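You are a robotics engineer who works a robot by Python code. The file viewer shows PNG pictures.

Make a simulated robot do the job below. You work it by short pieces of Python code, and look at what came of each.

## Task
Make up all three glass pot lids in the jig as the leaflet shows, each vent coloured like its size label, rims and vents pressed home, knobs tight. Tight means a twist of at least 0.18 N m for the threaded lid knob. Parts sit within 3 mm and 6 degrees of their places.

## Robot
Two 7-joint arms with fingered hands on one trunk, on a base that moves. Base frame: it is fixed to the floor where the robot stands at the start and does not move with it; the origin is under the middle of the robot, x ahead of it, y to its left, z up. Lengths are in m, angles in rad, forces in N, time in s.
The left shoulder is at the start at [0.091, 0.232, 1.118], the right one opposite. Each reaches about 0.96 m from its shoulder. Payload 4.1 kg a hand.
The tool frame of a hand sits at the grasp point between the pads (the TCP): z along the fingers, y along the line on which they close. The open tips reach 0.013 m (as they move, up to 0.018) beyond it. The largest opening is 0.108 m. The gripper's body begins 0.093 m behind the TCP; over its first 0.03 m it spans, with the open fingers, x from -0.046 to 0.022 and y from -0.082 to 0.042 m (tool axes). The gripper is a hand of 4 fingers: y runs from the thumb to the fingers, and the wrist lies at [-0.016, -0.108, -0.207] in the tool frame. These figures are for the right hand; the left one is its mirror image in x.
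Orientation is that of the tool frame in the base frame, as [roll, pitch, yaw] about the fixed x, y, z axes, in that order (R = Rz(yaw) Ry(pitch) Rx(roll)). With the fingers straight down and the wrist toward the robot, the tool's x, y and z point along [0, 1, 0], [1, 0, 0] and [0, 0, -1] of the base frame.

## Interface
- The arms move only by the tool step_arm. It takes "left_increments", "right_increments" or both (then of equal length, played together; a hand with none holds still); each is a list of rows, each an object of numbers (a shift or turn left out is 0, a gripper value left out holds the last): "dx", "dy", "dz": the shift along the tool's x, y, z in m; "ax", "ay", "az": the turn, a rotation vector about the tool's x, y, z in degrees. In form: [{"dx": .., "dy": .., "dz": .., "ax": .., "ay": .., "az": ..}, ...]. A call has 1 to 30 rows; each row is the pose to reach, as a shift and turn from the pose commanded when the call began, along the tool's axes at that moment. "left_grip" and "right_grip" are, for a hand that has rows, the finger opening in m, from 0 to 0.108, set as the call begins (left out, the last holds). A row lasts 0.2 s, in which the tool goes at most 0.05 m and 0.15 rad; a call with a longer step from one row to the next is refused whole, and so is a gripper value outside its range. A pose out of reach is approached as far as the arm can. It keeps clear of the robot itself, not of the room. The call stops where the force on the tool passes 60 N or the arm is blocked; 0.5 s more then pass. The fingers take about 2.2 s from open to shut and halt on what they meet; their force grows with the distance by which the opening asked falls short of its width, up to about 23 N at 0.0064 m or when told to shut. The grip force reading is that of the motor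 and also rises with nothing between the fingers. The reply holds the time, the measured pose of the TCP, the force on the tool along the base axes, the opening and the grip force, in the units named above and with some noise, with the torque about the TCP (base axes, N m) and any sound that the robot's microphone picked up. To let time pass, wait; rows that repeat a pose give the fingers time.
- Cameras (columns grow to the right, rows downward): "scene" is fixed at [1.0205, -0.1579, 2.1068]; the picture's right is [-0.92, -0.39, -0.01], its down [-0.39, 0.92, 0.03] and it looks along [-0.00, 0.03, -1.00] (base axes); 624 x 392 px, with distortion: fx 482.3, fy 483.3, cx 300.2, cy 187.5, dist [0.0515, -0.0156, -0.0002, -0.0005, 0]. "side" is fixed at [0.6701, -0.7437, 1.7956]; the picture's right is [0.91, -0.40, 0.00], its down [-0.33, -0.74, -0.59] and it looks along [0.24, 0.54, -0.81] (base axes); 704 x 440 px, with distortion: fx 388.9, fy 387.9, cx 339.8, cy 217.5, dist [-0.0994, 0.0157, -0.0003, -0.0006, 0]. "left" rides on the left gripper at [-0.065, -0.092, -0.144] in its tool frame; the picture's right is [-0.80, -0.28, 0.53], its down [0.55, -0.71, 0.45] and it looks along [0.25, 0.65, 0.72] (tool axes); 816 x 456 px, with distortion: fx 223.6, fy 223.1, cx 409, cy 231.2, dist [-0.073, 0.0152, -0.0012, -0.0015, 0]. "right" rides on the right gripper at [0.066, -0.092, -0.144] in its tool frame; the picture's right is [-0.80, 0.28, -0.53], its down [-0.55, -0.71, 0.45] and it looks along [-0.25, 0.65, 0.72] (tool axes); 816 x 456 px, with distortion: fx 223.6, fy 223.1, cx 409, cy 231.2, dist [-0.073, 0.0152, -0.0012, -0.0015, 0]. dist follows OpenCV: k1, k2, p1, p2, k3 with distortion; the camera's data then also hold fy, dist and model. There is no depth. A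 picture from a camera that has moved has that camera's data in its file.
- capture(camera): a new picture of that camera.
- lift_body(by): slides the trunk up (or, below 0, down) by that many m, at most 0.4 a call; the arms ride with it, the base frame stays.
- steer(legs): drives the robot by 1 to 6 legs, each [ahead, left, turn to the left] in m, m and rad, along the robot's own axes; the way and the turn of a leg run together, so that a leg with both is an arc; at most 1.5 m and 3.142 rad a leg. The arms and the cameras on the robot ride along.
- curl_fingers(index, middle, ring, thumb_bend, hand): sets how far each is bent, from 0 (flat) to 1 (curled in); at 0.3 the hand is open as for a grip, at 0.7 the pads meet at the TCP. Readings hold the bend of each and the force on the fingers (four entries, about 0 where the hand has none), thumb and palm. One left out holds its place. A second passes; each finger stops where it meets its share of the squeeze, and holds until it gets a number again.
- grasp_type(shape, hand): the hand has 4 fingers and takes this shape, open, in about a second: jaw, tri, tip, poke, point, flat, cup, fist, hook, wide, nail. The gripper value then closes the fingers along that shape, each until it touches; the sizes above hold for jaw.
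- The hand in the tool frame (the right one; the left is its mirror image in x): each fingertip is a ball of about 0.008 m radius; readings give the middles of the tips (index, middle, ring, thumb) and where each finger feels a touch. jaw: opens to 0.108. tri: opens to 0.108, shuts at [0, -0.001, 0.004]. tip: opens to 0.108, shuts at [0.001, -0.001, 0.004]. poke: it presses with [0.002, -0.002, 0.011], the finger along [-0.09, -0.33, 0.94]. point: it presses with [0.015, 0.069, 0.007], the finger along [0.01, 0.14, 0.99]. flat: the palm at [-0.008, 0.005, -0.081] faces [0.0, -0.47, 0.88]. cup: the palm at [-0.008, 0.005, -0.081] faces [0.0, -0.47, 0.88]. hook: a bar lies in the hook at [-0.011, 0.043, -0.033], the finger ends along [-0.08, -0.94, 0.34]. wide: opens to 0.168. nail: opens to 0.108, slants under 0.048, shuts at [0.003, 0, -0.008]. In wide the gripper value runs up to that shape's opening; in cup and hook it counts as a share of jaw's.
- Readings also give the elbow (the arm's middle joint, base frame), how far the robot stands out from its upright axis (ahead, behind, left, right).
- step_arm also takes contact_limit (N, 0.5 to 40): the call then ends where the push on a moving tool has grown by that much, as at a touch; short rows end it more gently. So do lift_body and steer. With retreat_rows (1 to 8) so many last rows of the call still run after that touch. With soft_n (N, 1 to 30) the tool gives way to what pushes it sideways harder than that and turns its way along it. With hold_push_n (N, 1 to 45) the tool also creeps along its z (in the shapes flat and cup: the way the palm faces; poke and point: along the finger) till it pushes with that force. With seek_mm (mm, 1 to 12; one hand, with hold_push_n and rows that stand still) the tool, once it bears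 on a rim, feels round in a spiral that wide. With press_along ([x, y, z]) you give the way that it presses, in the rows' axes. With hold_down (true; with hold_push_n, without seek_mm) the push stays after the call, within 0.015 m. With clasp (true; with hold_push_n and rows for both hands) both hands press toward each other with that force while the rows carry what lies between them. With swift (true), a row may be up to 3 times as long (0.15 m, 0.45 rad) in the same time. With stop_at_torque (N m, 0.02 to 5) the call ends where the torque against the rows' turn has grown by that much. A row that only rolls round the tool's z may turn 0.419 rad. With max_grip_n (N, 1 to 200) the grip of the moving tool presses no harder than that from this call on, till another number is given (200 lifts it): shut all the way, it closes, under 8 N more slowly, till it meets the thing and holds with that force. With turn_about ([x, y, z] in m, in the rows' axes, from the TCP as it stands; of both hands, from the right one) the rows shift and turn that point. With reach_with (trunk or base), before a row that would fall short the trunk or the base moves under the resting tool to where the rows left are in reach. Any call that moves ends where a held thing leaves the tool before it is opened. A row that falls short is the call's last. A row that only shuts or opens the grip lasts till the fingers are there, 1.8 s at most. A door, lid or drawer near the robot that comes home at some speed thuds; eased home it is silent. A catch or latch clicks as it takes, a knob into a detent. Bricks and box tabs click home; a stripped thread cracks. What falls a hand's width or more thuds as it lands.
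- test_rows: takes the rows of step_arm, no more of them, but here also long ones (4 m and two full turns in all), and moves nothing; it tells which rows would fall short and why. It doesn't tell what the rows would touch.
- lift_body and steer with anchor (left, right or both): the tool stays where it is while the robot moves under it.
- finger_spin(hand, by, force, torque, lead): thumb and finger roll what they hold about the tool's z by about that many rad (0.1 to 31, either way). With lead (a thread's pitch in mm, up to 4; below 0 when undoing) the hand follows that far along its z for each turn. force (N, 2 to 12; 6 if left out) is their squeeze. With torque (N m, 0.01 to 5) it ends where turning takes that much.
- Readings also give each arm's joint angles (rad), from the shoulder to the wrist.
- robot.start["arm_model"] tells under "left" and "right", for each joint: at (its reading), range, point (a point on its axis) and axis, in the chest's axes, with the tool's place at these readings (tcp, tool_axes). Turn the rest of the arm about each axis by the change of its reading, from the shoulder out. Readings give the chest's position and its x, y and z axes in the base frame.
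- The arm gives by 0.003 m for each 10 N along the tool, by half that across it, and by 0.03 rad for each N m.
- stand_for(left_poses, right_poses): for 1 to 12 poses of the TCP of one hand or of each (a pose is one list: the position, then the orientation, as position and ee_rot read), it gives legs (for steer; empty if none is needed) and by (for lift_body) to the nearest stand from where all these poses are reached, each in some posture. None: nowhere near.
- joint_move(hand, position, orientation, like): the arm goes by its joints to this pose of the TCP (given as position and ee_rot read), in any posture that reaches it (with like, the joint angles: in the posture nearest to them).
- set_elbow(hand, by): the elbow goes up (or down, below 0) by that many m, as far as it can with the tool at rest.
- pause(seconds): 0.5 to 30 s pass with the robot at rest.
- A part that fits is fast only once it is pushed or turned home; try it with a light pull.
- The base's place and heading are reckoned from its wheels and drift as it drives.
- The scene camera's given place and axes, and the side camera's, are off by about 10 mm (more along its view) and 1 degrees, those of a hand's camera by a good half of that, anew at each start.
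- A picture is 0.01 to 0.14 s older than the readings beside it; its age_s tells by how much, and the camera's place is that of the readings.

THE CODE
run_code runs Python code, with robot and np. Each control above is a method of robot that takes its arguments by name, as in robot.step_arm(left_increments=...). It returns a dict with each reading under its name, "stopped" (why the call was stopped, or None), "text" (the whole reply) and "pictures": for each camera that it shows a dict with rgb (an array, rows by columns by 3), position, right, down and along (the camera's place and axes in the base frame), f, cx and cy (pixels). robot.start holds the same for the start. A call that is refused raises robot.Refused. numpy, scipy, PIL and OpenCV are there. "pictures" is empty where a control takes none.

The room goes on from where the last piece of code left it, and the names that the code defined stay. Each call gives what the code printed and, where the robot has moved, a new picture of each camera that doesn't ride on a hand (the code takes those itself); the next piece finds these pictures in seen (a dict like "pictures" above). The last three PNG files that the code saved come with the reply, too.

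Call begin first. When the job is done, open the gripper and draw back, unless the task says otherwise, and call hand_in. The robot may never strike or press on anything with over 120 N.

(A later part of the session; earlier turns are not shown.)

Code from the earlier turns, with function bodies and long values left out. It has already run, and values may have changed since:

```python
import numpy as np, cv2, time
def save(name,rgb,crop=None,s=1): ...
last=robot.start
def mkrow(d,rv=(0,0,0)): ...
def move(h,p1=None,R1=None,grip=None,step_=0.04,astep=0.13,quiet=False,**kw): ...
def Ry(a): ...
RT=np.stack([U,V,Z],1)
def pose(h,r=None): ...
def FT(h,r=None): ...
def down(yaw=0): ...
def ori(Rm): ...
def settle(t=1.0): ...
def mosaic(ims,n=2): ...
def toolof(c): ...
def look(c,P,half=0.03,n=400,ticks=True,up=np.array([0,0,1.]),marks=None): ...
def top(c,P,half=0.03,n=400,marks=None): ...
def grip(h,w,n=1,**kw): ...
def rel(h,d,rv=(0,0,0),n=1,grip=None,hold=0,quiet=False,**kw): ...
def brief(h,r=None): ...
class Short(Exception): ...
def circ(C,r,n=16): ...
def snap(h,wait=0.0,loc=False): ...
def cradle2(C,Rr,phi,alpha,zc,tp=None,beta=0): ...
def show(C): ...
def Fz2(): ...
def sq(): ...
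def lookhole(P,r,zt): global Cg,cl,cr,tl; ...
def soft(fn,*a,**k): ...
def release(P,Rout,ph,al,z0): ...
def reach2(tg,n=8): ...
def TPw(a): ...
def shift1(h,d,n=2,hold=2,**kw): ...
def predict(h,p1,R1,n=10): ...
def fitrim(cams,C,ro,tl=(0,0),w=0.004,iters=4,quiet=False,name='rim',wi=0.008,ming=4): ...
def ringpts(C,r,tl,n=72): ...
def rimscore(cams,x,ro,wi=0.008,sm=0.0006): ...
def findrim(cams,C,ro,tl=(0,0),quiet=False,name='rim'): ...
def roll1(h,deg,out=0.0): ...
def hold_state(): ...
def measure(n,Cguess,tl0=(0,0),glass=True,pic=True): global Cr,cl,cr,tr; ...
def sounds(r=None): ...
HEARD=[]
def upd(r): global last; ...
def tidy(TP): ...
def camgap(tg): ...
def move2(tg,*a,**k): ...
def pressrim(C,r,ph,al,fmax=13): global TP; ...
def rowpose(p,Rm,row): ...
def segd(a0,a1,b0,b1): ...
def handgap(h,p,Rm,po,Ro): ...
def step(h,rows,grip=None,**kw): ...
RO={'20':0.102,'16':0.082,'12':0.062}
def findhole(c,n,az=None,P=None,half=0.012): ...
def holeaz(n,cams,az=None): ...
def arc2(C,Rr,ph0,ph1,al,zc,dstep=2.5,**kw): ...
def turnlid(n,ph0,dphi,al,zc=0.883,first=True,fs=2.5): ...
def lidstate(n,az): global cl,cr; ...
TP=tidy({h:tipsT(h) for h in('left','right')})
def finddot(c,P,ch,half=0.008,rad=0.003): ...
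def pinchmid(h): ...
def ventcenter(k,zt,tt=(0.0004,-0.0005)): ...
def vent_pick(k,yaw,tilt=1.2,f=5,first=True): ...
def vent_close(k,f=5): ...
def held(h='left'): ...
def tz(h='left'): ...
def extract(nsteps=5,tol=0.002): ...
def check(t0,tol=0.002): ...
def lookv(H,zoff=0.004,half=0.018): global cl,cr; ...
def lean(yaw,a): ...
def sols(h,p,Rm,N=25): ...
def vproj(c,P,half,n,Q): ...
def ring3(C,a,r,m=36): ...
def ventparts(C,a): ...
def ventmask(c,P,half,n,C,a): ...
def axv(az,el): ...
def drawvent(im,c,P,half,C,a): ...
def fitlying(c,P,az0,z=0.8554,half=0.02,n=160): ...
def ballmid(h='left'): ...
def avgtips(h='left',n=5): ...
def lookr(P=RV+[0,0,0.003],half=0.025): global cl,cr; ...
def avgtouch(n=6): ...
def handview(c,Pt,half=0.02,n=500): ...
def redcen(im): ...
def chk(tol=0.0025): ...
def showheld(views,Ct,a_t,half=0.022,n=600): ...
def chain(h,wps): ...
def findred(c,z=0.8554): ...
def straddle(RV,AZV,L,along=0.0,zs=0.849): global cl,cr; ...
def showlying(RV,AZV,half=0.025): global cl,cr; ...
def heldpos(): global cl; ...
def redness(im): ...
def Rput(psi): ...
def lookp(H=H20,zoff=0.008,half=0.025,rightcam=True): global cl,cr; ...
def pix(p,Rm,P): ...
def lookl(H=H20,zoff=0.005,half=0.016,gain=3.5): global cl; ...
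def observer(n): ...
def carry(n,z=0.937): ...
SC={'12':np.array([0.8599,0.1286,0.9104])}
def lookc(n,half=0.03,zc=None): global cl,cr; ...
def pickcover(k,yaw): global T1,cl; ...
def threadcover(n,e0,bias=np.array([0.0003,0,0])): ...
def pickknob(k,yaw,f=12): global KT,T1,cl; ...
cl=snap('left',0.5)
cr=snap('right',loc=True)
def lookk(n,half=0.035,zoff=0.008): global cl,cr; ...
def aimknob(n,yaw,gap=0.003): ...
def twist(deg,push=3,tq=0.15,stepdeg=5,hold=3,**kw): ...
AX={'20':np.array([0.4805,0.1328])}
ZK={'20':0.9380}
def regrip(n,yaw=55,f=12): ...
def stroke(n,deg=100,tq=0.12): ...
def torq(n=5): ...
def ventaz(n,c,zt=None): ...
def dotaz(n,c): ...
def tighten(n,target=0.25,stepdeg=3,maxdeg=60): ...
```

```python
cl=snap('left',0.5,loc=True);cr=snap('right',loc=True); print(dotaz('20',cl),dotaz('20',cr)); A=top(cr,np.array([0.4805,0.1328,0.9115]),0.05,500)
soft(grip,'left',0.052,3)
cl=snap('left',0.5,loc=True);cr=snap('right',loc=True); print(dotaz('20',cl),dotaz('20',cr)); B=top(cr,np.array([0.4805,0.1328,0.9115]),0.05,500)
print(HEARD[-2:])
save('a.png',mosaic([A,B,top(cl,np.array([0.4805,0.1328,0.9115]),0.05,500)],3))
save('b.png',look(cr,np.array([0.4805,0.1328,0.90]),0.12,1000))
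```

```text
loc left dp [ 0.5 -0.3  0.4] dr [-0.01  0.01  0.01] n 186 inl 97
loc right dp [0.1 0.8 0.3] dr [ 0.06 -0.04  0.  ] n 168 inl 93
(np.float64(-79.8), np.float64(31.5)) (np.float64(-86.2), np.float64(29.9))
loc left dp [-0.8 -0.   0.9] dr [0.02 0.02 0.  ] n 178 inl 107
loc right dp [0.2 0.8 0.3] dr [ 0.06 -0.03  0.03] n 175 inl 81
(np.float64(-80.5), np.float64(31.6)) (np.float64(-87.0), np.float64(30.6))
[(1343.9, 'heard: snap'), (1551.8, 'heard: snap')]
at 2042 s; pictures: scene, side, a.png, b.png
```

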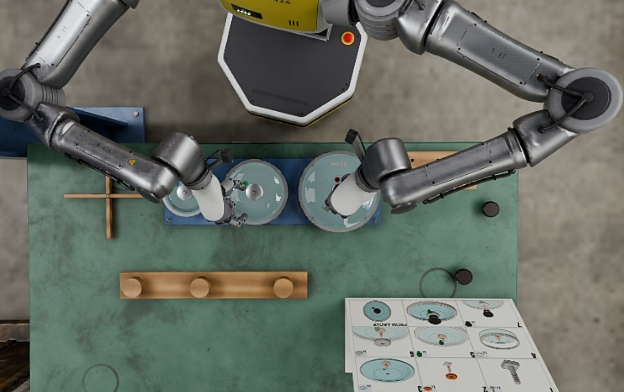

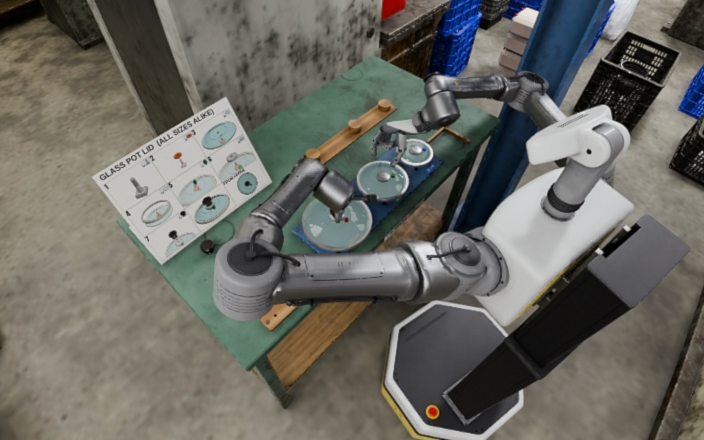

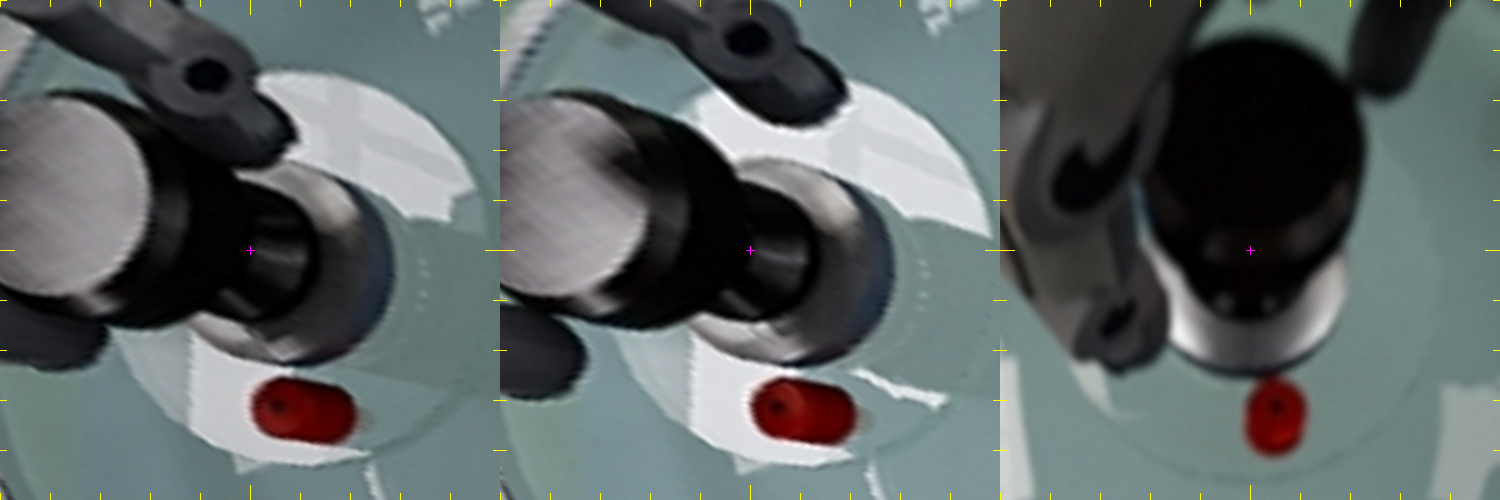

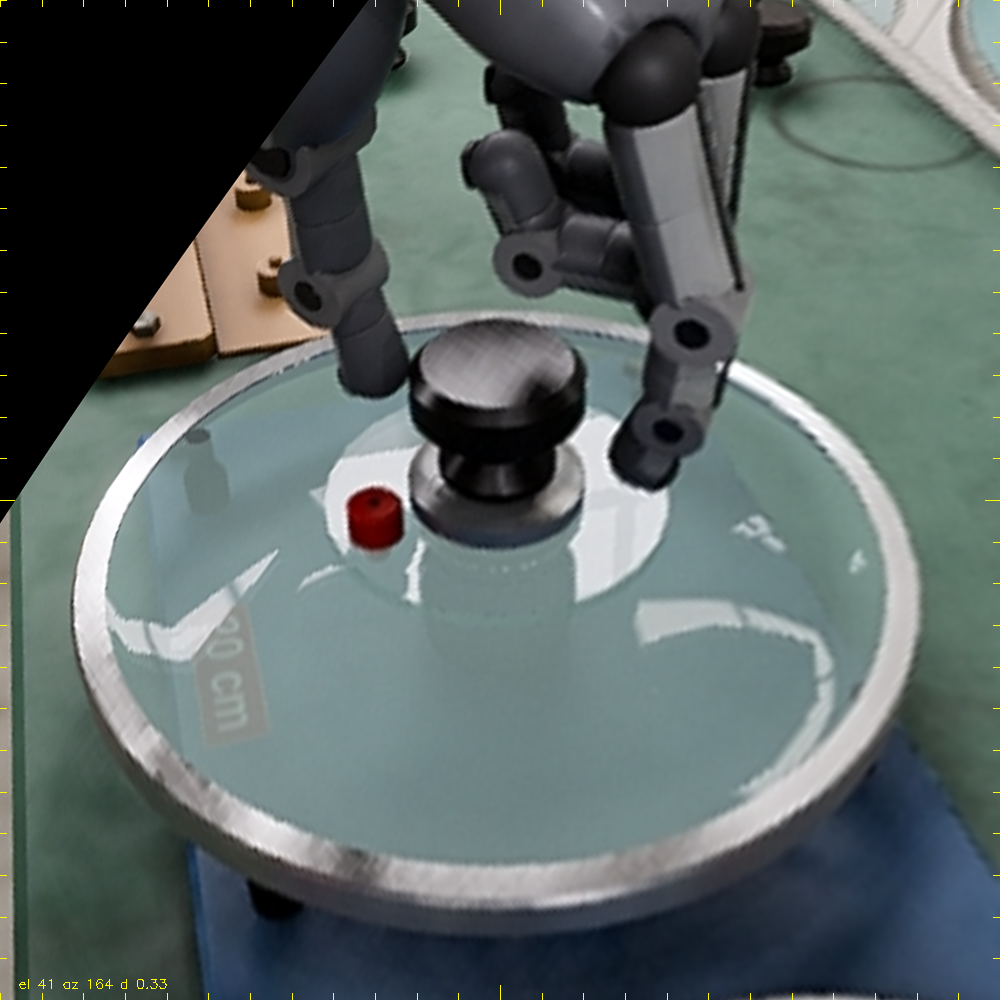

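```python
ZK['20']=0.9352
regrip('20',yaw=30,f=20); held(); print(torq(4))
def tighten(n,target=0.25,stepdeg=3,maxdeg=60,peak=0.42):
    tot=0; log=[]
    while tot<maxdeg:
        rows=[mkrow((0,0,0),(0,0,np.radians(stepdeg)*(i+1)/2)) for i in range(2)]
        r=step('left',rows,turn_about=[float(KT[0]),float(KT[1]),0.0]); tot+=stepdeg; t0=FT('left')[1][2]
        t,F=torq(4); c=snap('left'); log.append((tot,t))
        print(tot,'yaw %.1f'%ori(pose('left')[1])[2],'Tz %.3f (%.2f)'%(t,t0),'F',F.round(1),last['left_finger forces'][0:5:4],'vent %.1f'%dotaz(n,snap('right'))[0],r['stopped'])
        if t>=target or t0>=peak or r['stopped']: break
    return log
log=tighten('20',0.32,3,36)
```

```text
left t 2048.9 p [0.48   0.1361 0.9359] ori [-0.09 -0.11 30.07] F [ 3.  -0.1 -0.1] T [-0.01 -0.05  0.05] w 0.0325 gf 20.5 stop  stops so far: 1, the hardest at 73 N
0.0325 [17.5, 0.0, 0.0, 0.1, 19.1, 0.0] [[0.0017, 0.0166, 0.0038], None, None, [0.0023, -0.0217, 0.0029]]
(0.025000000000000005, array([ 3.7388, -0.164 ,  0.225 ]))
3 yaw 27.1 Tz 0.190 (0.20) F [ 1.2 -1.5 -0. ] [17.5, 19.2] vent -67.6 None
6 yaw 24.5 Tz 0.190 (0.19) F [ 0.2 -2.6  0.1] [17.4, 19.7] vent -71.0 None
9 yaw 21.1 Tz 0.168 (0.25) F [ 0.7 -1.5  1.7] [17.9, 19.0] vent -74.6 None
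12 yaw 18.5 Tz 0.200 (0.21) F [ 1.  -1.6 -0.5] [17.9, 19.6] vent -75.2 None
15 yaw 15.2 Tz 0.200 (0.19) F [ 2.1 -1.3  0. ] [18.6, 20.2] vent -75.3 None
18 yaw 12.2 Tz 0.183 (0.24) F [ 4.1 -2.   0.4] [18.3, 20.5] vent -78.8 None
21 yaw 9.3 Tz 0.250 (0.28) F [ 4.1 -1.9  0.9] [18.7, 21.0] vent -79.5 None
24 yaw 6.6 Tz 0.315 (0.32) F [ 2.5 -2.1  1.8] [17.6, 20.5] vent -83.3 None
27 yaw 3.4 Tz 0.260 (0.32) F [ 4.2 -1.9 -0.3] [18.5, 20.6] vent -85.3 None
30 yaw 0.2 Tz 0.228 (0.23) F [ 4.4 -1.1 -0.1] [18.9, 19.8] vent -86.8 None
33 yaw -2.5 Tz 0.250 (0.25) F [ 1.7 -1.3 -0. ] [18.4, 19.0] vent -88.4 None
36 yaw -5.6 Tz 0.305 (0.32) F [ 1.7 -3.5  1.3] [17.6, 21.1] vent -90.4 None
at 2086 s; pictures: scene, side
```

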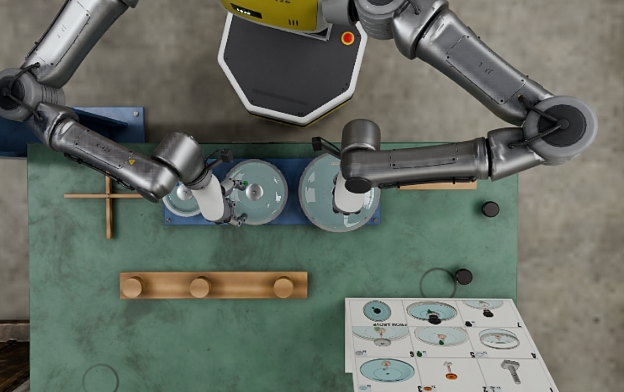

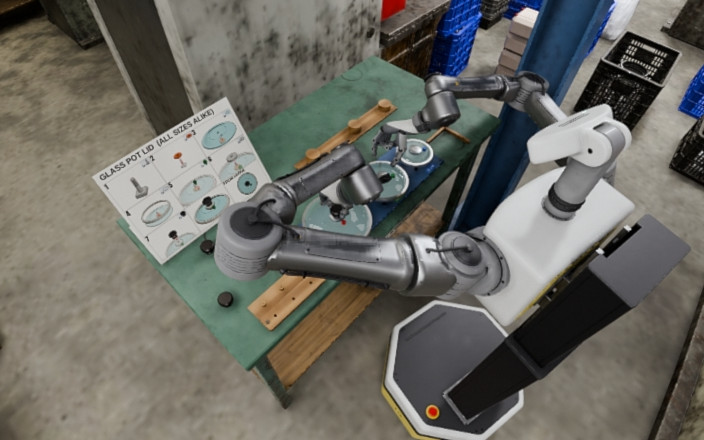

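```python
soft(grip,'left',0.056,3)
cl=snap('left',0.5,loc=True);cr=snap('right',loc=True); print(dotaz('20',cl),dotaz('20',cr))
P=np.array([0.4805,0.1328,0.9115])
save('a.png',mosaic([top(cl,P,0.05,600),top(cr,P,0.05,600)]))
save('b.png',look(cr,np.array([0.4805,0.1328,0.92]),0.035,900))
print(HEARD[-2:])
```

```text
loc left dp [0.4 0.3 0.9] dr [ 0.05 -0.03  0.  ] n 119 inl 58
loc right dp [0.1 0.5 0.7] dr [0.06 0.01 0.09] n 180 inl 97
(np.float64(-102.1), np.float64(31.5)) (np.float64(-88.8), np.float64(28.4))
[(1343.9, 'heard: snap'), (1551.8, 'heard: snap')]
at 2090 s; pictures: scene, side, a.png, b.png
```

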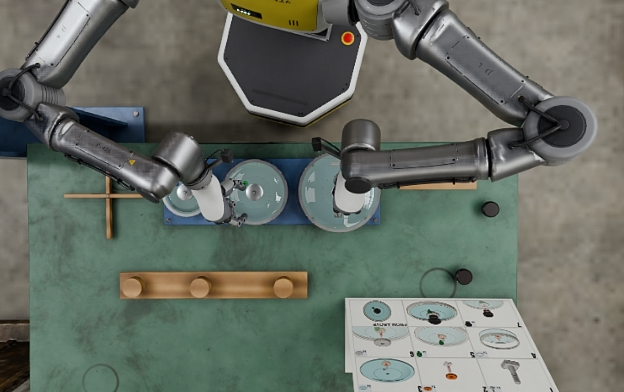

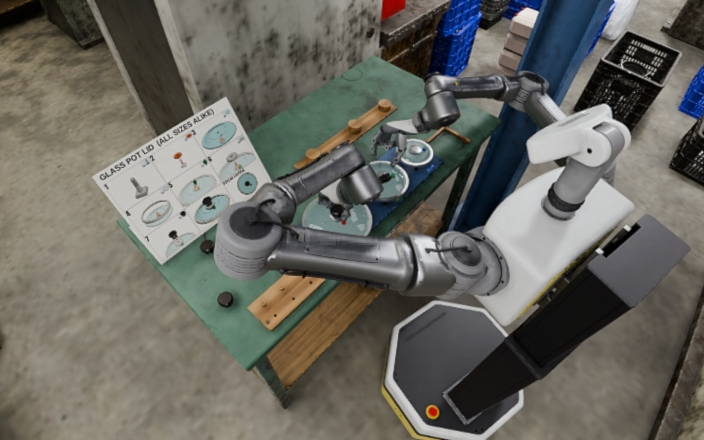

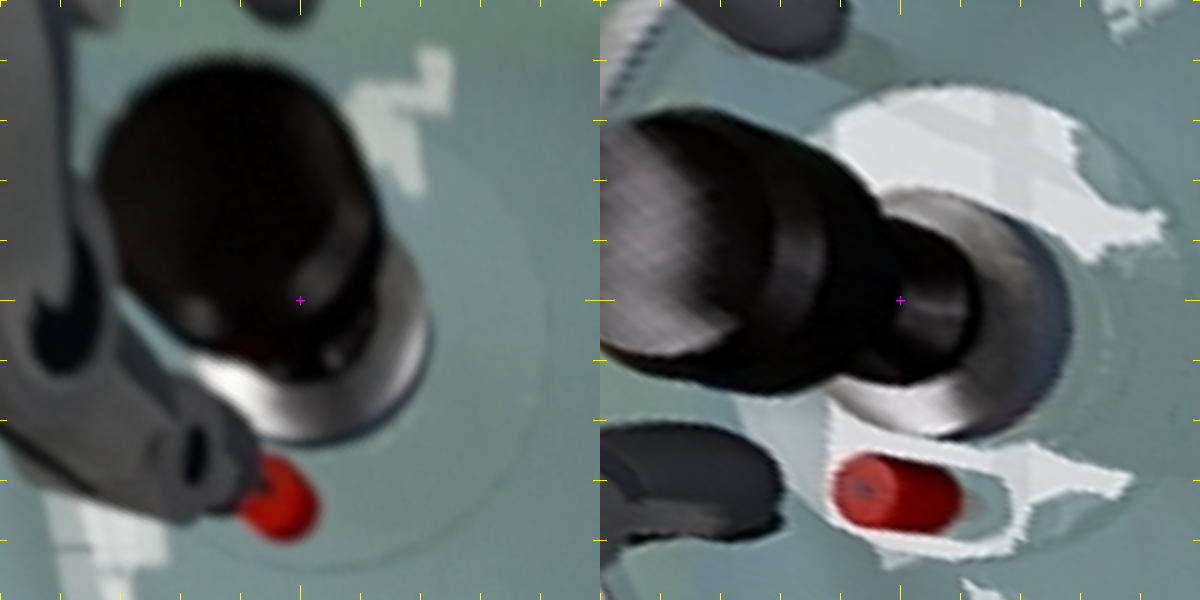

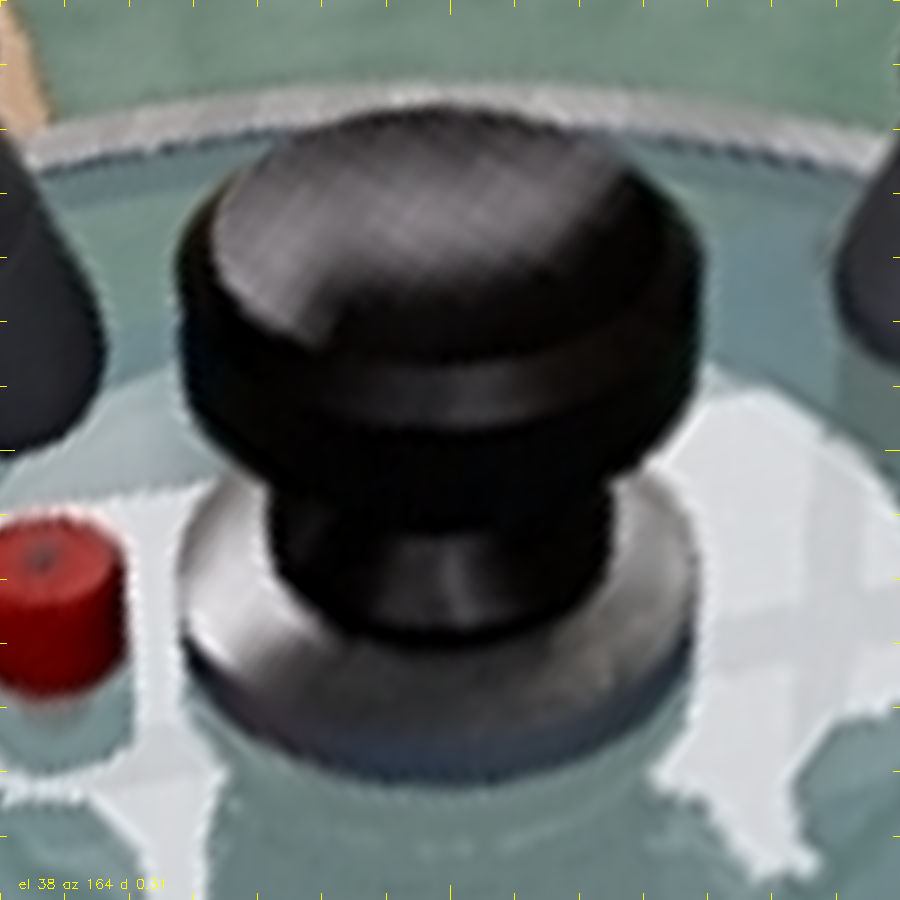

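```python
move('left',pose('left')[0]+[0,0,0.03],None,quiet=True)
cl=snap('left',0.5,loc=True);cr=snap('right',loc=True)
save('a.png',mosaic([top(cl,np.array([0.4805,0.1328,0.875]),0.13,800),top(cr,np.array([0.4805,0.1328,0.875]),0.13,800)]))
```

```text
loc left dp [ 0.3  0.3 -0.1] dr [ 0.02 -0.04  0.03] n 145 inl 77
loc right dp [0.  0.6 0.5] dr [0.04 0.02 0.07] n 172 inl 98
at 2091 s; pictures: scene, side, a.png
```

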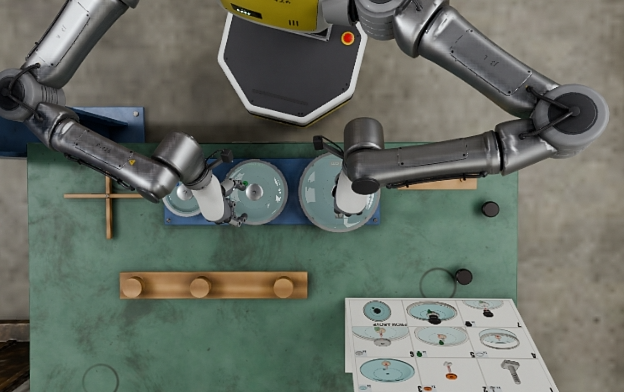

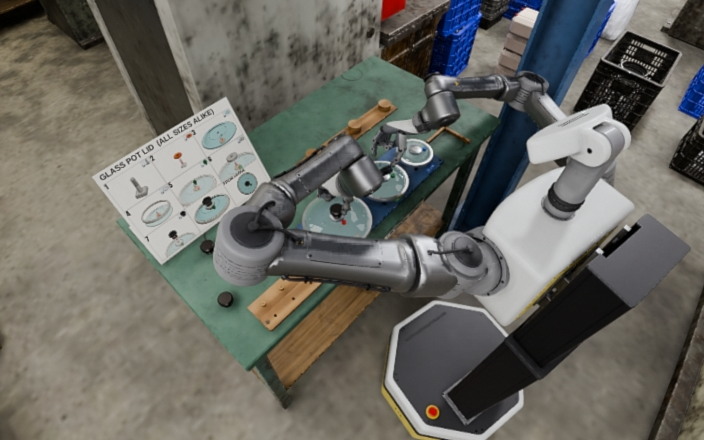

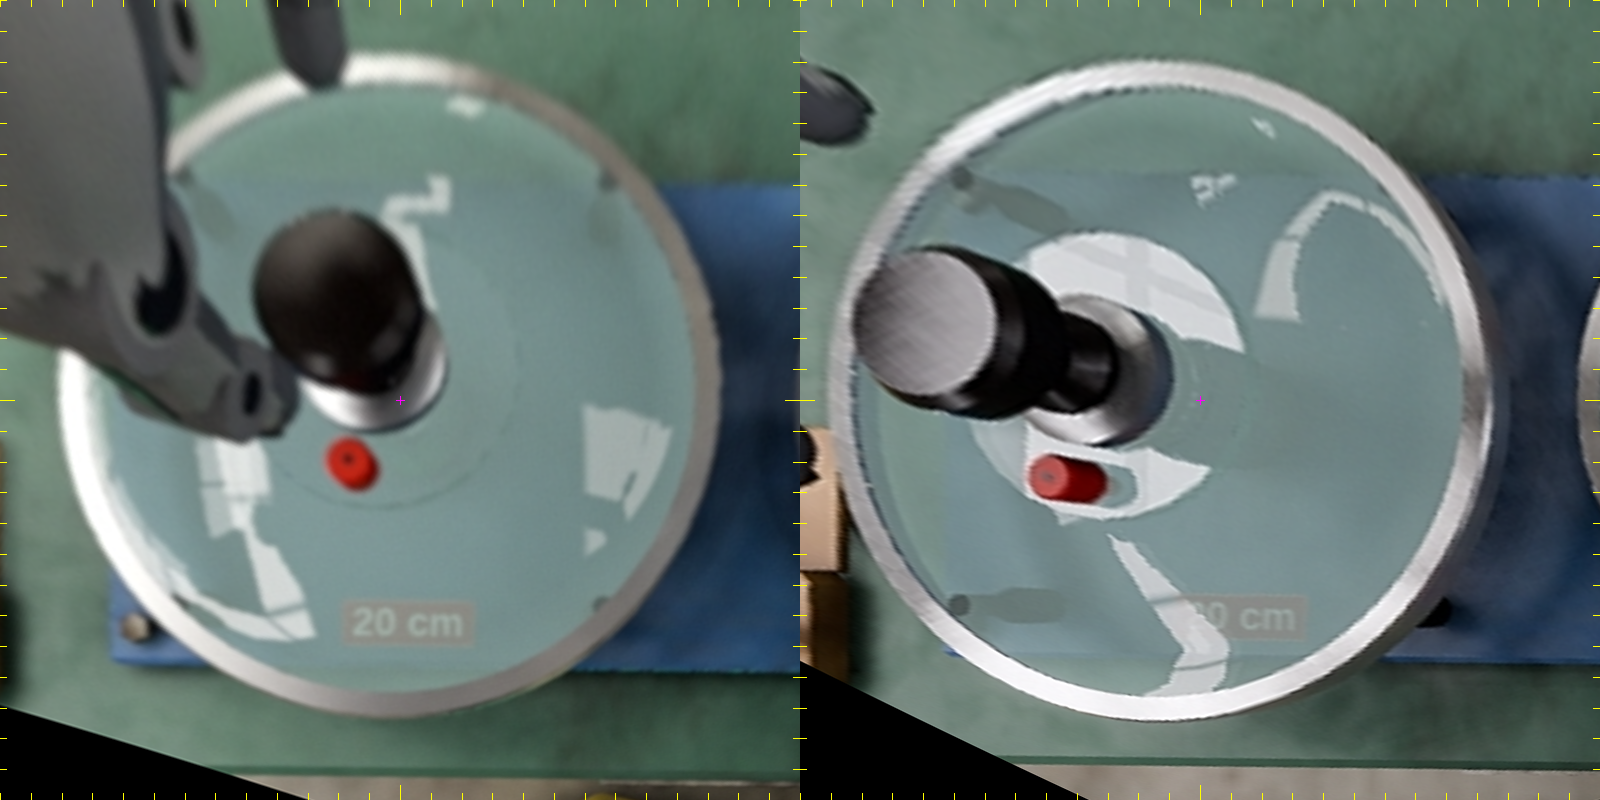

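```python
move('left',np.array([0.40,0.22,0.975]),down(5),quiet=True)
move('left',np.array([0.27,0.24,0.95]),down(15))
print(TP, last['right_fingertips'])
def rpose(n,Rr,phi,zc=0.8835,al=8): return cradle2(AX[n],Rr,phi,al,zc,TP)['right']
ro=RO['20']; p,Rm=rpose('20',ro+0.0125,0)
print(chain('right',[(p+[0,0,0.06],Rm),(p,Rm),rpose('20',ro+0.006,25)]))
move('right',p+[0,0,0.06],Rm,quiet=True); move('right',p,Rm,step_=0.008,contact_limit=2)
def wrench(h,C,n=4):
    F=[];M=[]
    for i in range(n):
        settle(0.5); f=RT.T@np.array(last[h+'_mean force']); t=FT(h)[1]; r=pose(h)[0][:2]-C
        F.append(f); M.append(r[0]*f[1]-r[1]*f[0]+t[2])
    return np.mean(F,0),float(np.mean(M))
print(wrench('right',AX['20']))
for Rr in ro+np.array([0.0078,0.0066,0.0056,0.0046,0.0038]):
    soft(move,'right',*rpose('20',Rr,0),step_=0.002,quiet=True); F,M=wrench('right',AX['20'],2); print(round(Rr-ro,4),F.round(1),round(M,3),last['right_finger forces'])
    if F[0]>3.5: break
cr=snap('right',loc=True); save('a.png',top(cr,np.array([0.4805,0.1328,0.9115]),0.05,500)); print(dotaz('20',cr))
```

```text
left t 2093.3 p [0.2699 0.2397 0.9497] ori [ 0.32  0.17 15.29] F [-0.2 -0.4 -0.4] T [ 0.01  0.03 -0.02] w 0.0581 gf 0.1 stop  stops so far: 1, the hardest at 73 N
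{'left': (array([-0.0001,  0.0333,  0.0043]), array([ 0.0034, -0.0348,  0.0029])), 'right': (array([0.0007, 0.0332, 0.0043]), array([-0.003 , -0.034 ,  0.0029]))} [[0.0002, 0.0341, 0.0038], [-0.009, -0.0042, -0.0507], [-0.0267, -0.0077, -0.0599], [-0.0035, -0.0342, 0.0025]]
[0.589 0.133 0.947] [ 1.5   0.39 -1.12  1.86 -2.22  1.56 -1.59] margin 0.45 elbow [0.96 0.01 1.14] wrist [0.63 0.02 1.15]
[0.589 0.133 0.887] [ 1.42  0.36 -1.2   1.85 -2.33  1.51 -1.56] margin 0.45 elbow [0.96 0.01 1.1 ] wrist [0.63 0.02 1.09]
[0.573 0.176 0.887] [ 1.41  0.41 -1.21  1.65 -2.14  1.11 -2.15] margin 0.54 elbow [0.98 0.01 1.1 ] wrist [0.66 0.09 1.09]
True
right t 2098.6 p [0.5909 0.1327 0.8864] ori [ 0.84  7.91 -3.1 ] F [-1.2 -0.1  0.2] T [-0.    0.02 -0.03] w 0.0521 gf 0.1 stop  stops so far: 1, the hardest at 73 N
(array([-0.1723,  0.093 ,  0.1075]), 0.012738790029848951)
0.0078 [0.7 0.1 0. ] 0.019 [0.0, 0.0, 0.0, 0.0, 0.6, 0.1]
0.0066 [ 1.3 -0.3  0.3] 0.011 [0.1, 0.0, 0.0, 0.0, 1.7, 0.0]
0.0056 [ 3.2 -0.1  0. ] 0.079 [0.0, 0.0, 0.0, 0.0, 3.1, 0.0]
0.0046 [ 9.  -1.3  1.9] 0.076 [1.7, 0.1, 0.1, 0.1, 8.3, 0.1]
loc right dp [-0.3 -0.6  1. ] dr [0.01 0.02 0.1 ] n 124 inl 64
(np.float64(-100.9), np.float64(31.8))
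at 2108 s; pictures: scene, side, a.png
```

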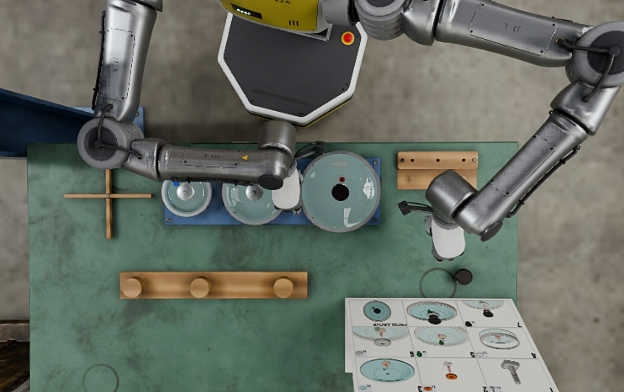

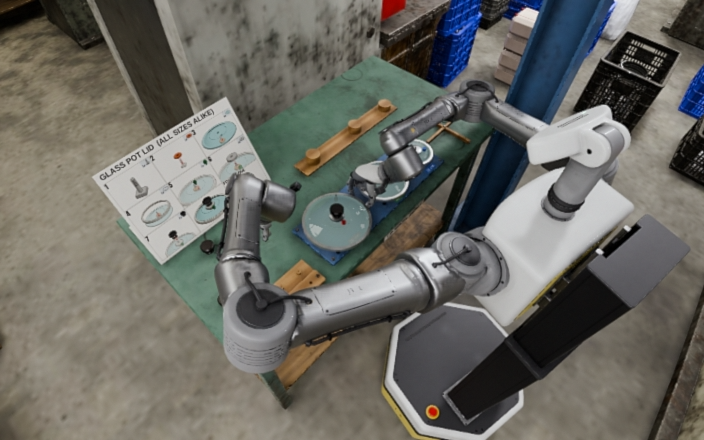

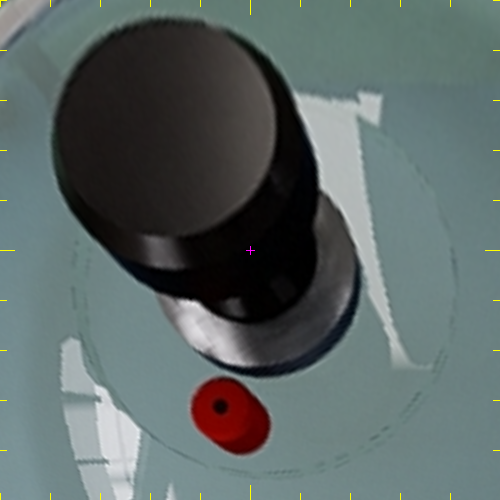

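```python
soft(rel,'right',[0.0006,0,0],quiet=True); print(wrench('right',AX['20'],2))
def orbit(h,n,deg,rows_n=2,hold=0,**kw):
    p,Rm=pose(h); c=Rm.T@(np.r_[AX[n],p[2]]-p); ax=Rm.T@np.array([0,0,1.])
    rows=[mkrow((0,0,0),ax*np.radians(deg)*(i+1)/rows_n) for i in range(rows_n)]; rows+=[rows[-1]]*hold
    return soft(step,h,rows,turn_about=[float(x) for x in c],**kw)
for i in range(8):
    orbit('right','20',2); F,M=wrench('right',AX['20'],3); e=pose('right')[0][:2]-AX['20']; e/=np.linalg.norm(e)
    print(2*(i+1),'Fr %.1f Fz %.1f M %.3f'%(F[:2]@e,F[2],M),last['right_finger forces'][0:5:4],'vent %.1f'%dotaz('20',snap('right'))[0])
    if abs(M)>0.55: break
    fr=F[:2]@e
    if fr>8 or fr<4: soft(rel,'right',np.r_[e*np.clip((fr-6)*0.0002,-0.0008,0.0008),0],quiet=True)
```

```text
(array([ 5.5889, -0.2023,  0.765 ]), 0.12349197965297752)
2 Fr 4.7 Fz 1.6 M -0.066 [1.0, 3.8] vent -100.7
4 Fr 3.3 Fz 1.7 M -0.046 [0.9, 2.4] vent -99.9
6 Fr 5.1 Fz 0.6 M -0.119 [1.9, 3.9] vent -96.1
8 Fr 5.1 Fz 0.8 M -0.124 [1.6, 4.1] vent -94.3
10 Fr 6.7 Fz 0.6 M -0.136 [2.1, 4.8] vent -94.4
12 Fr 5.6 Fz -0.3 M -0.064 [1.9, 3.6] vent -91.4
14 Fr 5.9 Fz 0.3 M -0.148 [2.2, 4.7] vent -91.5
16 Fr 6.3 Fz 0.7 M -0.154 [2.7, 4.2] vent -88.2
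at 2128 s; pictures: scene, side
```

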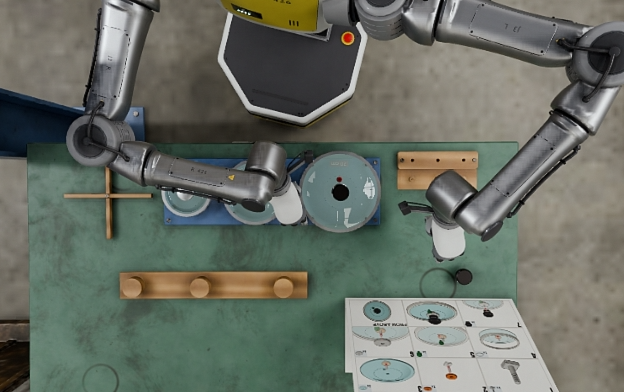

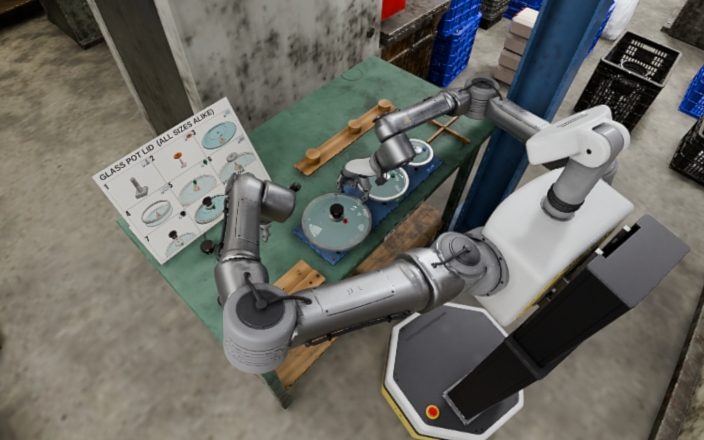

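```python
def turnback(h,n,steps,deg=3,stop_az=None,lim=0.5):
    for i in range(steps):
        orbit(h,n,deg); F,M=wrench(h,AX[n],3); e=pose(h)[0][:2]-AX[n]; e/=np.linalg.norm(e); az=dotaz(n,snap(h))[0]
        print(deg*(i+1),'Fr %.1f Fz %.1f M %.3f'%(F[:2]@e,F[2],M),last[h+'_finger forces'][0:5:4],'vent %.1f'%az,'j7 %.2f'%last[h+'_joint angles'][6])
        if abs(M)>lim or (stop_az is not None and (az-stop_az)*deg>0): break
        fr=F[:2]@e
        if fr>8 or fr<4: soft(rel,h,np.r_[e*np.clip((fr-6)*0.0002,-0.0008,0.0008),0],quiet=True)
turnback('right','20',8,3)
cr=snap('right',loc=True); save('a.png',top(cr,np.array([0.4805,0.1328,0.9115]),0.05,500)); print(dotaz('20',cr))
```

```text
3 Fr 5.8 Fz 0.4 M -0.195 [1.9, 4.5] vent -85.3 j7 -1.97
6 Fr 4.0 Fz 0.0 M -0.100 [1.3, 3.5] vent -83.7 j7 -2.04
9 Fr 4.8 Fz 0.4 M -0.214 [2.0, 3.1] vent -79.9 j7 -2.13
12 Fr 4.3 Fz -0.1 M -0.103 [2.1, 2.9] vent -76.5 j7 -2.21
15 Fr 5.7 Fz 0.4 M -0.177 [1.5, 4.4] vent -75.3 j7 -2.29
18 Fr 4.7 Fz 0.4 M -0.170 [1.6, 3.6] vent -70.0 j7 -2.39
21 Fr 5.4 Fz -0.1 M -0.088 [2.5, 3.6] vent -70.4 j7 -2.47
24 Fr 4.4 Fz 0.6 M -0.091 [1.4, 3.0] vent -66.5 j7 -2.57
loc right dp [ 0.2 -0.8  1.2] dr [-0.01  0.    0.07] n 78 inl 37
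(np.float64(-68.1), np.float64(31.0))
at 2148 s; pictures: scene, side, a.png
```

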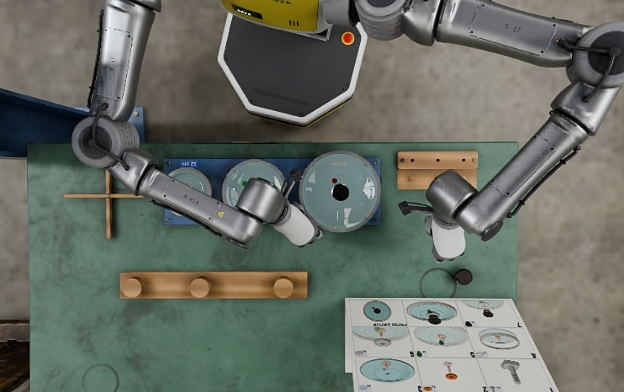

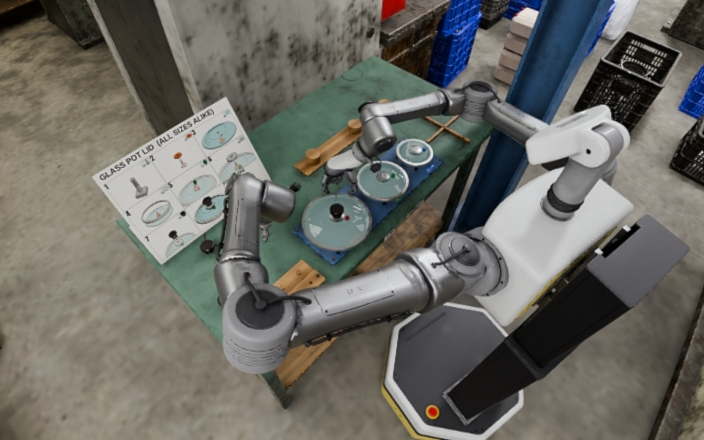

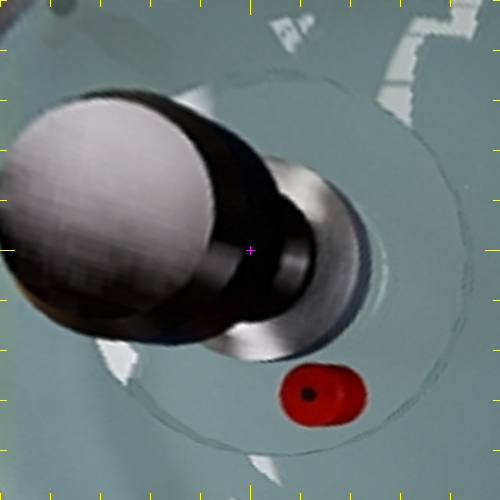

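```python
def takerim(n,phi,al=22,f=4.0):
    ro=RO[n]; p,Rm=rpose(n,ro+0.0135,phi,al=al)
    if not chain('right',[(p+[0,0,0.04],Rm),(p,Rm),rpose(n,ro+0.006,phi+20,al=al)]): raise Short('ik')
    move('right',p+[0,0,0.04],Rm,quiet=True); move('right',p,Rm,step_=0.008,contact_limit=2,quiet=True)
    e=axv(phi,0)
    for k in range(16):
        F,M=wrench('right',AX[n],1); fr=F@e
        if fr>f: break
        soft(rel,'right',-e*(0.0015 if k<2 else 0.0006),quiet=True)
    print('Fr %.1f'%fr,F.round(1),last['right_finger forces'])
def leaverim(n):
    e=np.r_[pose('right')[0][:2]-AX[n],0]; e/=np.linalg.norm(e)
    for i in range(3):
        if soft(rel,'right',e*0.008,n=3,quiet=True) is not None: break
    soft(rel,'right',[0,0,0.045],n=3,quiet=True)
leaverim('20'); takerim('20',18)
turnback('right','20',8,3,stop_az=-49)
cr=snap('right',loc=True); print(dotaz('20',cr))
pr,Rr_=pose('right')
for y in (20,5,-10,-25,-45): print(y,round(handgap('left',np.r_[AX['20'],0.935],down(y),pr,Rr_),3))
```

```text
[0.586 0.167 0.927] [ 1.37  0.52 -1.13  1.73 -2.04  1.04 -2.  ] margin 0.44 elbow [ 1.02 -0.01  1.1 ] wrist [0.7  0.09 1.11]
[0.586 0.167 0.887] [ 1.31  0.5  -1.16  1.72 -2.1   0.99 -2.  ] margin 0.76 elbow [ 1.02 -0.01  1.08] wrist [0.7  0.09 1.07]
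[0.561 0.196 0.887] [ 1.3   0.41 -1.16  1.41 -1.7   0.88 -2.7 ] margin 0.30 elbow [ 0.99 -0.    1.06] wrist [0.7  0.16 1.07]
Fr 4.3 [ 4.3  0.6 -0.2] [0.7, 0.1, 0.0, 0.0, 3.9, 0.1]
3 Fr 6.4 Fz -0.1 M -0.175 [0.4, 6.8] vent -64.6 j7 -2.07
6 Fr 4.3 Fz -0.4 M -0.137 [0.0, 4.6] vent -62.6 j7 -2.17
9 Fr 4.1 Fz 0.2 M -0.145 [0.6, 4.1] vent -59.9 j7 -2.27
12 Fr 4.4 Fz -1.7 M -0.118 [0.2, 4.6] vent -58.0 j7 -2.38
15 Fr 4.1 Fz -0.6 M -0.170 [0.0, 4.9] vent -54.1 j7 -2.49
18 Fr 5.3 Fz 0.7 M -0.165 [0.2, 5.9] vent -53.6 j7 -2.61
21 Fr 5.8 Fz -0.0 M -0.163 [0.4, 6.3] vent -49.5 j7 -2.72
24 Fr 5.0 Fz -1.2 M -0.136 [0.3, 5.1] vent -45.5 j7 -2.83
loc right dp [-0.2 -0.3  0.1] dr [-0.01  0.01  0.05] n 76 inl 35
(np.float64(-46.6), np.float64(30.6))
20 0.033
5 0.061
-10 0.059
-25 0.057
-45 0.053
at 2183 s; pictures: scene, side
```

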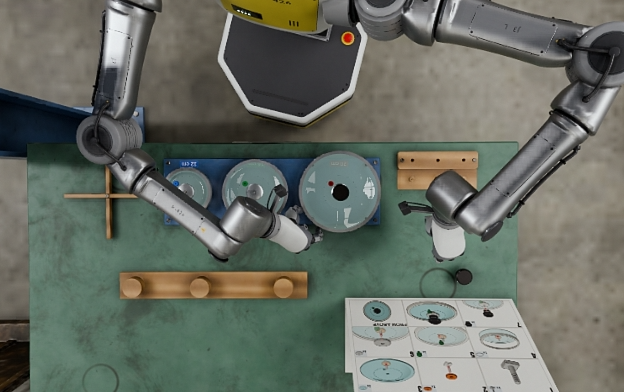

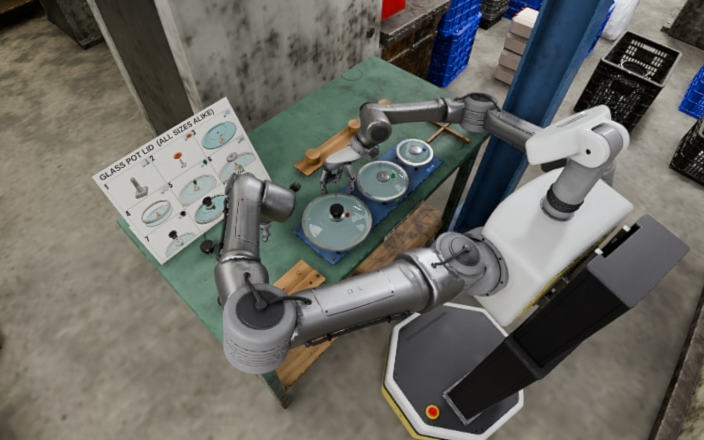

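```python
move('left',np.array([0.40,0.19,0.975]),down(5),grip=0.056,quiet=True)
Rm=down(8); p=np.r_[AX['20'],ZK['20']]-Rm@np.array([KT[0],KT[1],0])
move('left',p+[0,0,0.035],Rm,quiet=True); move('left',p,Rm,step_=0.008,contact_limit=2)
e=p-pose('left')[0]
if np.linalg.norm(e)>0.0013: rel('left',e*0.8,quiet=True)
grip('left',0.0,10,max_grip_n=20); brief('left'); held()
def tighten2(n,target=0.25,stepdeg=3,maxdeg=45,peak=0.42):
    tot=0; log=[]
    while tot<maxdeg:
        rows=[mkrow((0,0,0),(0,0,np.radians(stepdeg)*(i+1)/2)) for i in range(2)]
        r=step('left',rows,turn_about=[float(KT[0]),float(KT[1]),0.0]); tot+=stepdeg; t0=FT('left')[1][2]
        a=[];M=[]
        for i in range(4):
            F,m=wrench('right',AX[n],1); M.append(m); a.append(FT('left')[1][2])
        t=np.mean(a); log.append((tot,t,np.mean(M)))
        print(tot,'yaw %.1f'%ori(pose('left')[1])[2],'Tz %.3f (%.2f)'%(t,t0),'rim M %.3f'%np.mean(M),'Fr %.1f'%np.linalg.norm(F[:2]),'Fl',FT('left')[0].round(1),'vent %.1f'%dotaz(n,snap('right'))[0],r['stopped'])
        if t>=target or t0>=peak or r['stopped']: break
    return log
print(wrench('right',AX['20'],3),torq(3))
log=tighten2('20',0.30,4,48)
```

```text
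left t 2187.6 p [0.4818 0.1359 0.9347] ori [-0.15 -0.11  7.96] F [-0.6 -0.5  0.1] T [-0.01 -0.01 -0.02] w 0.0581 gf 0.0 stop  stops so far: 1, the hardest at 73 N
left t 2192.0 p [0.4825 0.135  0.9349] ori [-0.09 -0.11  7.96] F [ 0.6  1.1 -0.3] T [ 0.    0.01 -0.02] w 0.0289 gf 19.9 stop  stops so far: 1, the hardest at 73 N
0.0289 [20.2, 0.0, 0.0, 0.1, 19.0, 0.0] [[-0.0001, 0.0173, 0.0041], None, None, [0.0022, -0.0211, 0.0033]]
(array([ 4.9515,  1.4428, -0.8567]), -0.09270292604510944) (0.030000000000000002, array([-0.6294,  1.0685, -0.1667]))
4 yaw 4.0 Tz -0.068 (0.16) rim M -0.052 Fr 5.8 Fl [-2.2  1.7 -0.4] vent -45.0 None
8 yaw 0.3 Tz 0.158 (0.15) rim M -0.149 Fr 4.5 Fl [1.3 1.8 0.3] vent -47.7 None
12 yaw -3.6 Tz 0.255 (0.30) rim M -0.226 Fr 5.6 Fl [ 1.3 -2.2  0.5] vent -45.8 None
16 yaw -7.6 Tz 0.313 (0.31) rim M -0.191 Fr 5.8 Fl [ 0.9 -2.4 -0.7] vent -46.0 None
at 2207 s; pictures: scene, side
```

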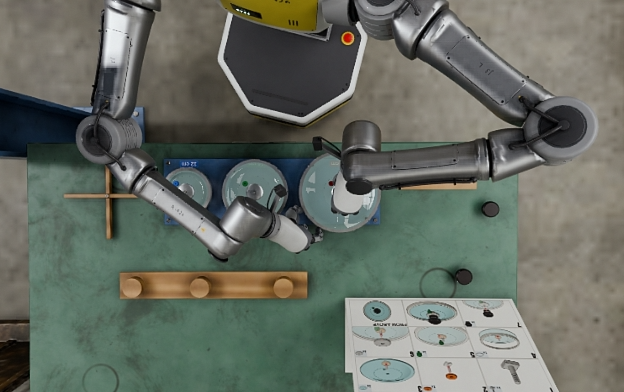

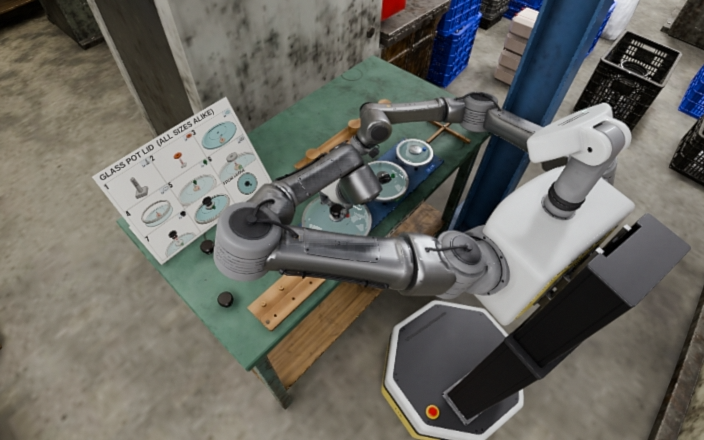

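```python
grip('left',0.0,5,max_grip_n=200); held(); print(torq(3))
log=tighten2('20',0.36,4,36,peak=0.44); print(HEARD[-1:])
```

```text
0.0291 [21.5, 0.0, 0.1, 0.1, 23.6, 0.0] [[-0.0009, 0.0161, 0.0035], None, None, [0.0021, -0.0232, 0.0032]]
(0.31000000000000005, array([ 0.8295, -2.4605,  0.1333]))
4 yaw -11.5 Tz 0.313 (0.32) rim M -0.225 Fr 5.9 Fl [-0.7 -2.2  0. ] vent -46.3 None
8 yaw -15.5 Tz 0.330 (0.34) rim M -0.240 Fr 5.7 Fl [ 2.  -3.2 -0.1] vent -46.6 None
12 yaw -19.6 Tz 0.348 (0.34) rim M -0.268 Fr 6.3 Fl [-0.8 -2.5  0. ] vent -46.8 None
16 yaw -23.4 Tz 0.370 (0.37) rim M -0.287 Fr 6.0 Fl [-0.4 -2.5  1.1] vent -46.8 None
[(1551.8, 'heard: snap')]
at 2222 s; pictures: scene, side
```

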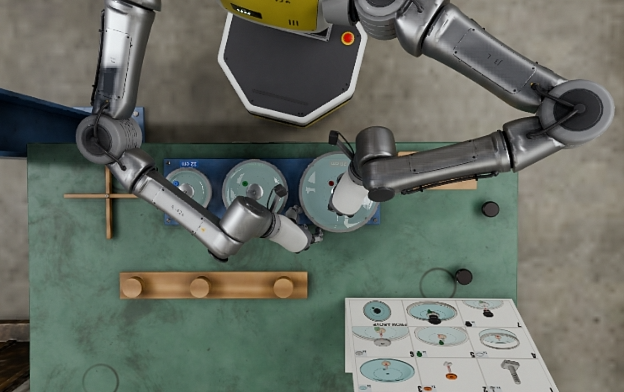

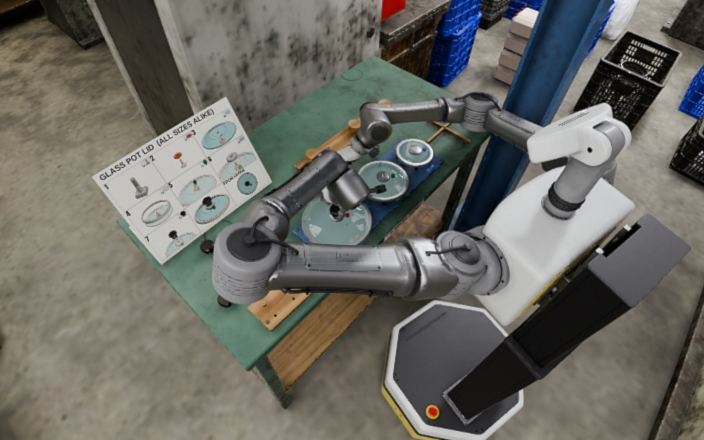

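```python
soft(grip,'left',0.056,3); soft(rel,'left',[0,0,0.04],n=4,quiet=True)
move('left',np.array([0.40,0.22,0.975]),down(0),quiet=True)
leaverim('20')
cr=snap('right',0.5,loc=True); print(dotaz('20',cr)); imA=look(cr,np.array([0.4805,0.1328,0.90]),0.12,700)
move('right',np.array([0.62,0.19,0.98]),Ry(22)@down(0),quiet=True)
observer('16')
move('left',np.array([0.25,0.30,0.93]),down(15),quiet=True)
pickknob('k2',20)
cl=snap('left',0.5); p,Rm=toolof(cl); H=p+Rm@KT
save('a.png',mosaic([imA,look(cl,H-[0,0,0.01],0.04,700,marks=np.r_[circ(H,0.02),circ(H-[0,0,0.0265],0.0135)])]))
```

```text
loc right dp [ 0.1 -0.2  1.1] dr [-0.01  0.01  0.06] n 92 inl 50
(np.float64(-48.7), np.float64(30.6))
right t 2234.1 p [0.9093 0.1514 0.9496] ori [-0.09 25.1  -0.24] F [ 0.6  0.1 -0.2] T [-0.02 -0.03 -0.02] w 0.0513 gf 0.0 stop  stops so far: 1, the hardest at 73 N
centre [0.1704 0.3493 0.8755] offset [  1.1441   7.5871 -38.1966]
centre [0.1696 0.3497 0.8755] offset [ -1.2342  -0.592  -22.7212]
centre [0.1711 0.3489 0.8755] offset [ 1.2369 -1.6203  1.5384]
centre [0.1709 0.3488 0.8755] offset [-0.9554 -0.5271  0.2355]
centre [0.1704 0.3501 0.8755] offset [-0.6282  0.5761 -0.5869]
left t 2247.2 p [0.1719 0.3492 0.8751] ori [ 0.21 -0.29 20.1 ] F [0.6 0.9 0.1] T [0.01 0.03 0.  ] w 0.0334 gf 11.7 stop  stops so far: 1, the hardest at 73 N
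0.0334 [11.2, 0.0, 0.1, 0.1, 11.2, 0.0] [[0.001, 0.0163, 0.0039], None, None, [0.0024, -0.0224, 0.0031]]
[[-0.0004, 0.0213, 0.0047], [0.0088, -0.0029, -0.0647], [0.0271, -0.0056, -0.0711], [0.0018, -0.0261, 0.0031]]
knob in tool [ 0.0016 -0.0028 -0.0005]
left t 2248.8 p [0.1711 0.3502 0.8802] ori [ 0.21 -0.29 20.1 ] F [-0.2  0.2 -0.3] T [ 0.02 -0.04  0.01] w 0.0333 gf 11.5 stop  stops so far: 1, the hardest at 73 N
0.0333 [11.2, 0.0, 0.0, 0.1, 11.1, 0.1] [[0.0003, 0.0163, 0.0038], None, None, [0.0018, -0.0218, 0.0034]]
at 2252 s; pictures: scene, side, a.png
```

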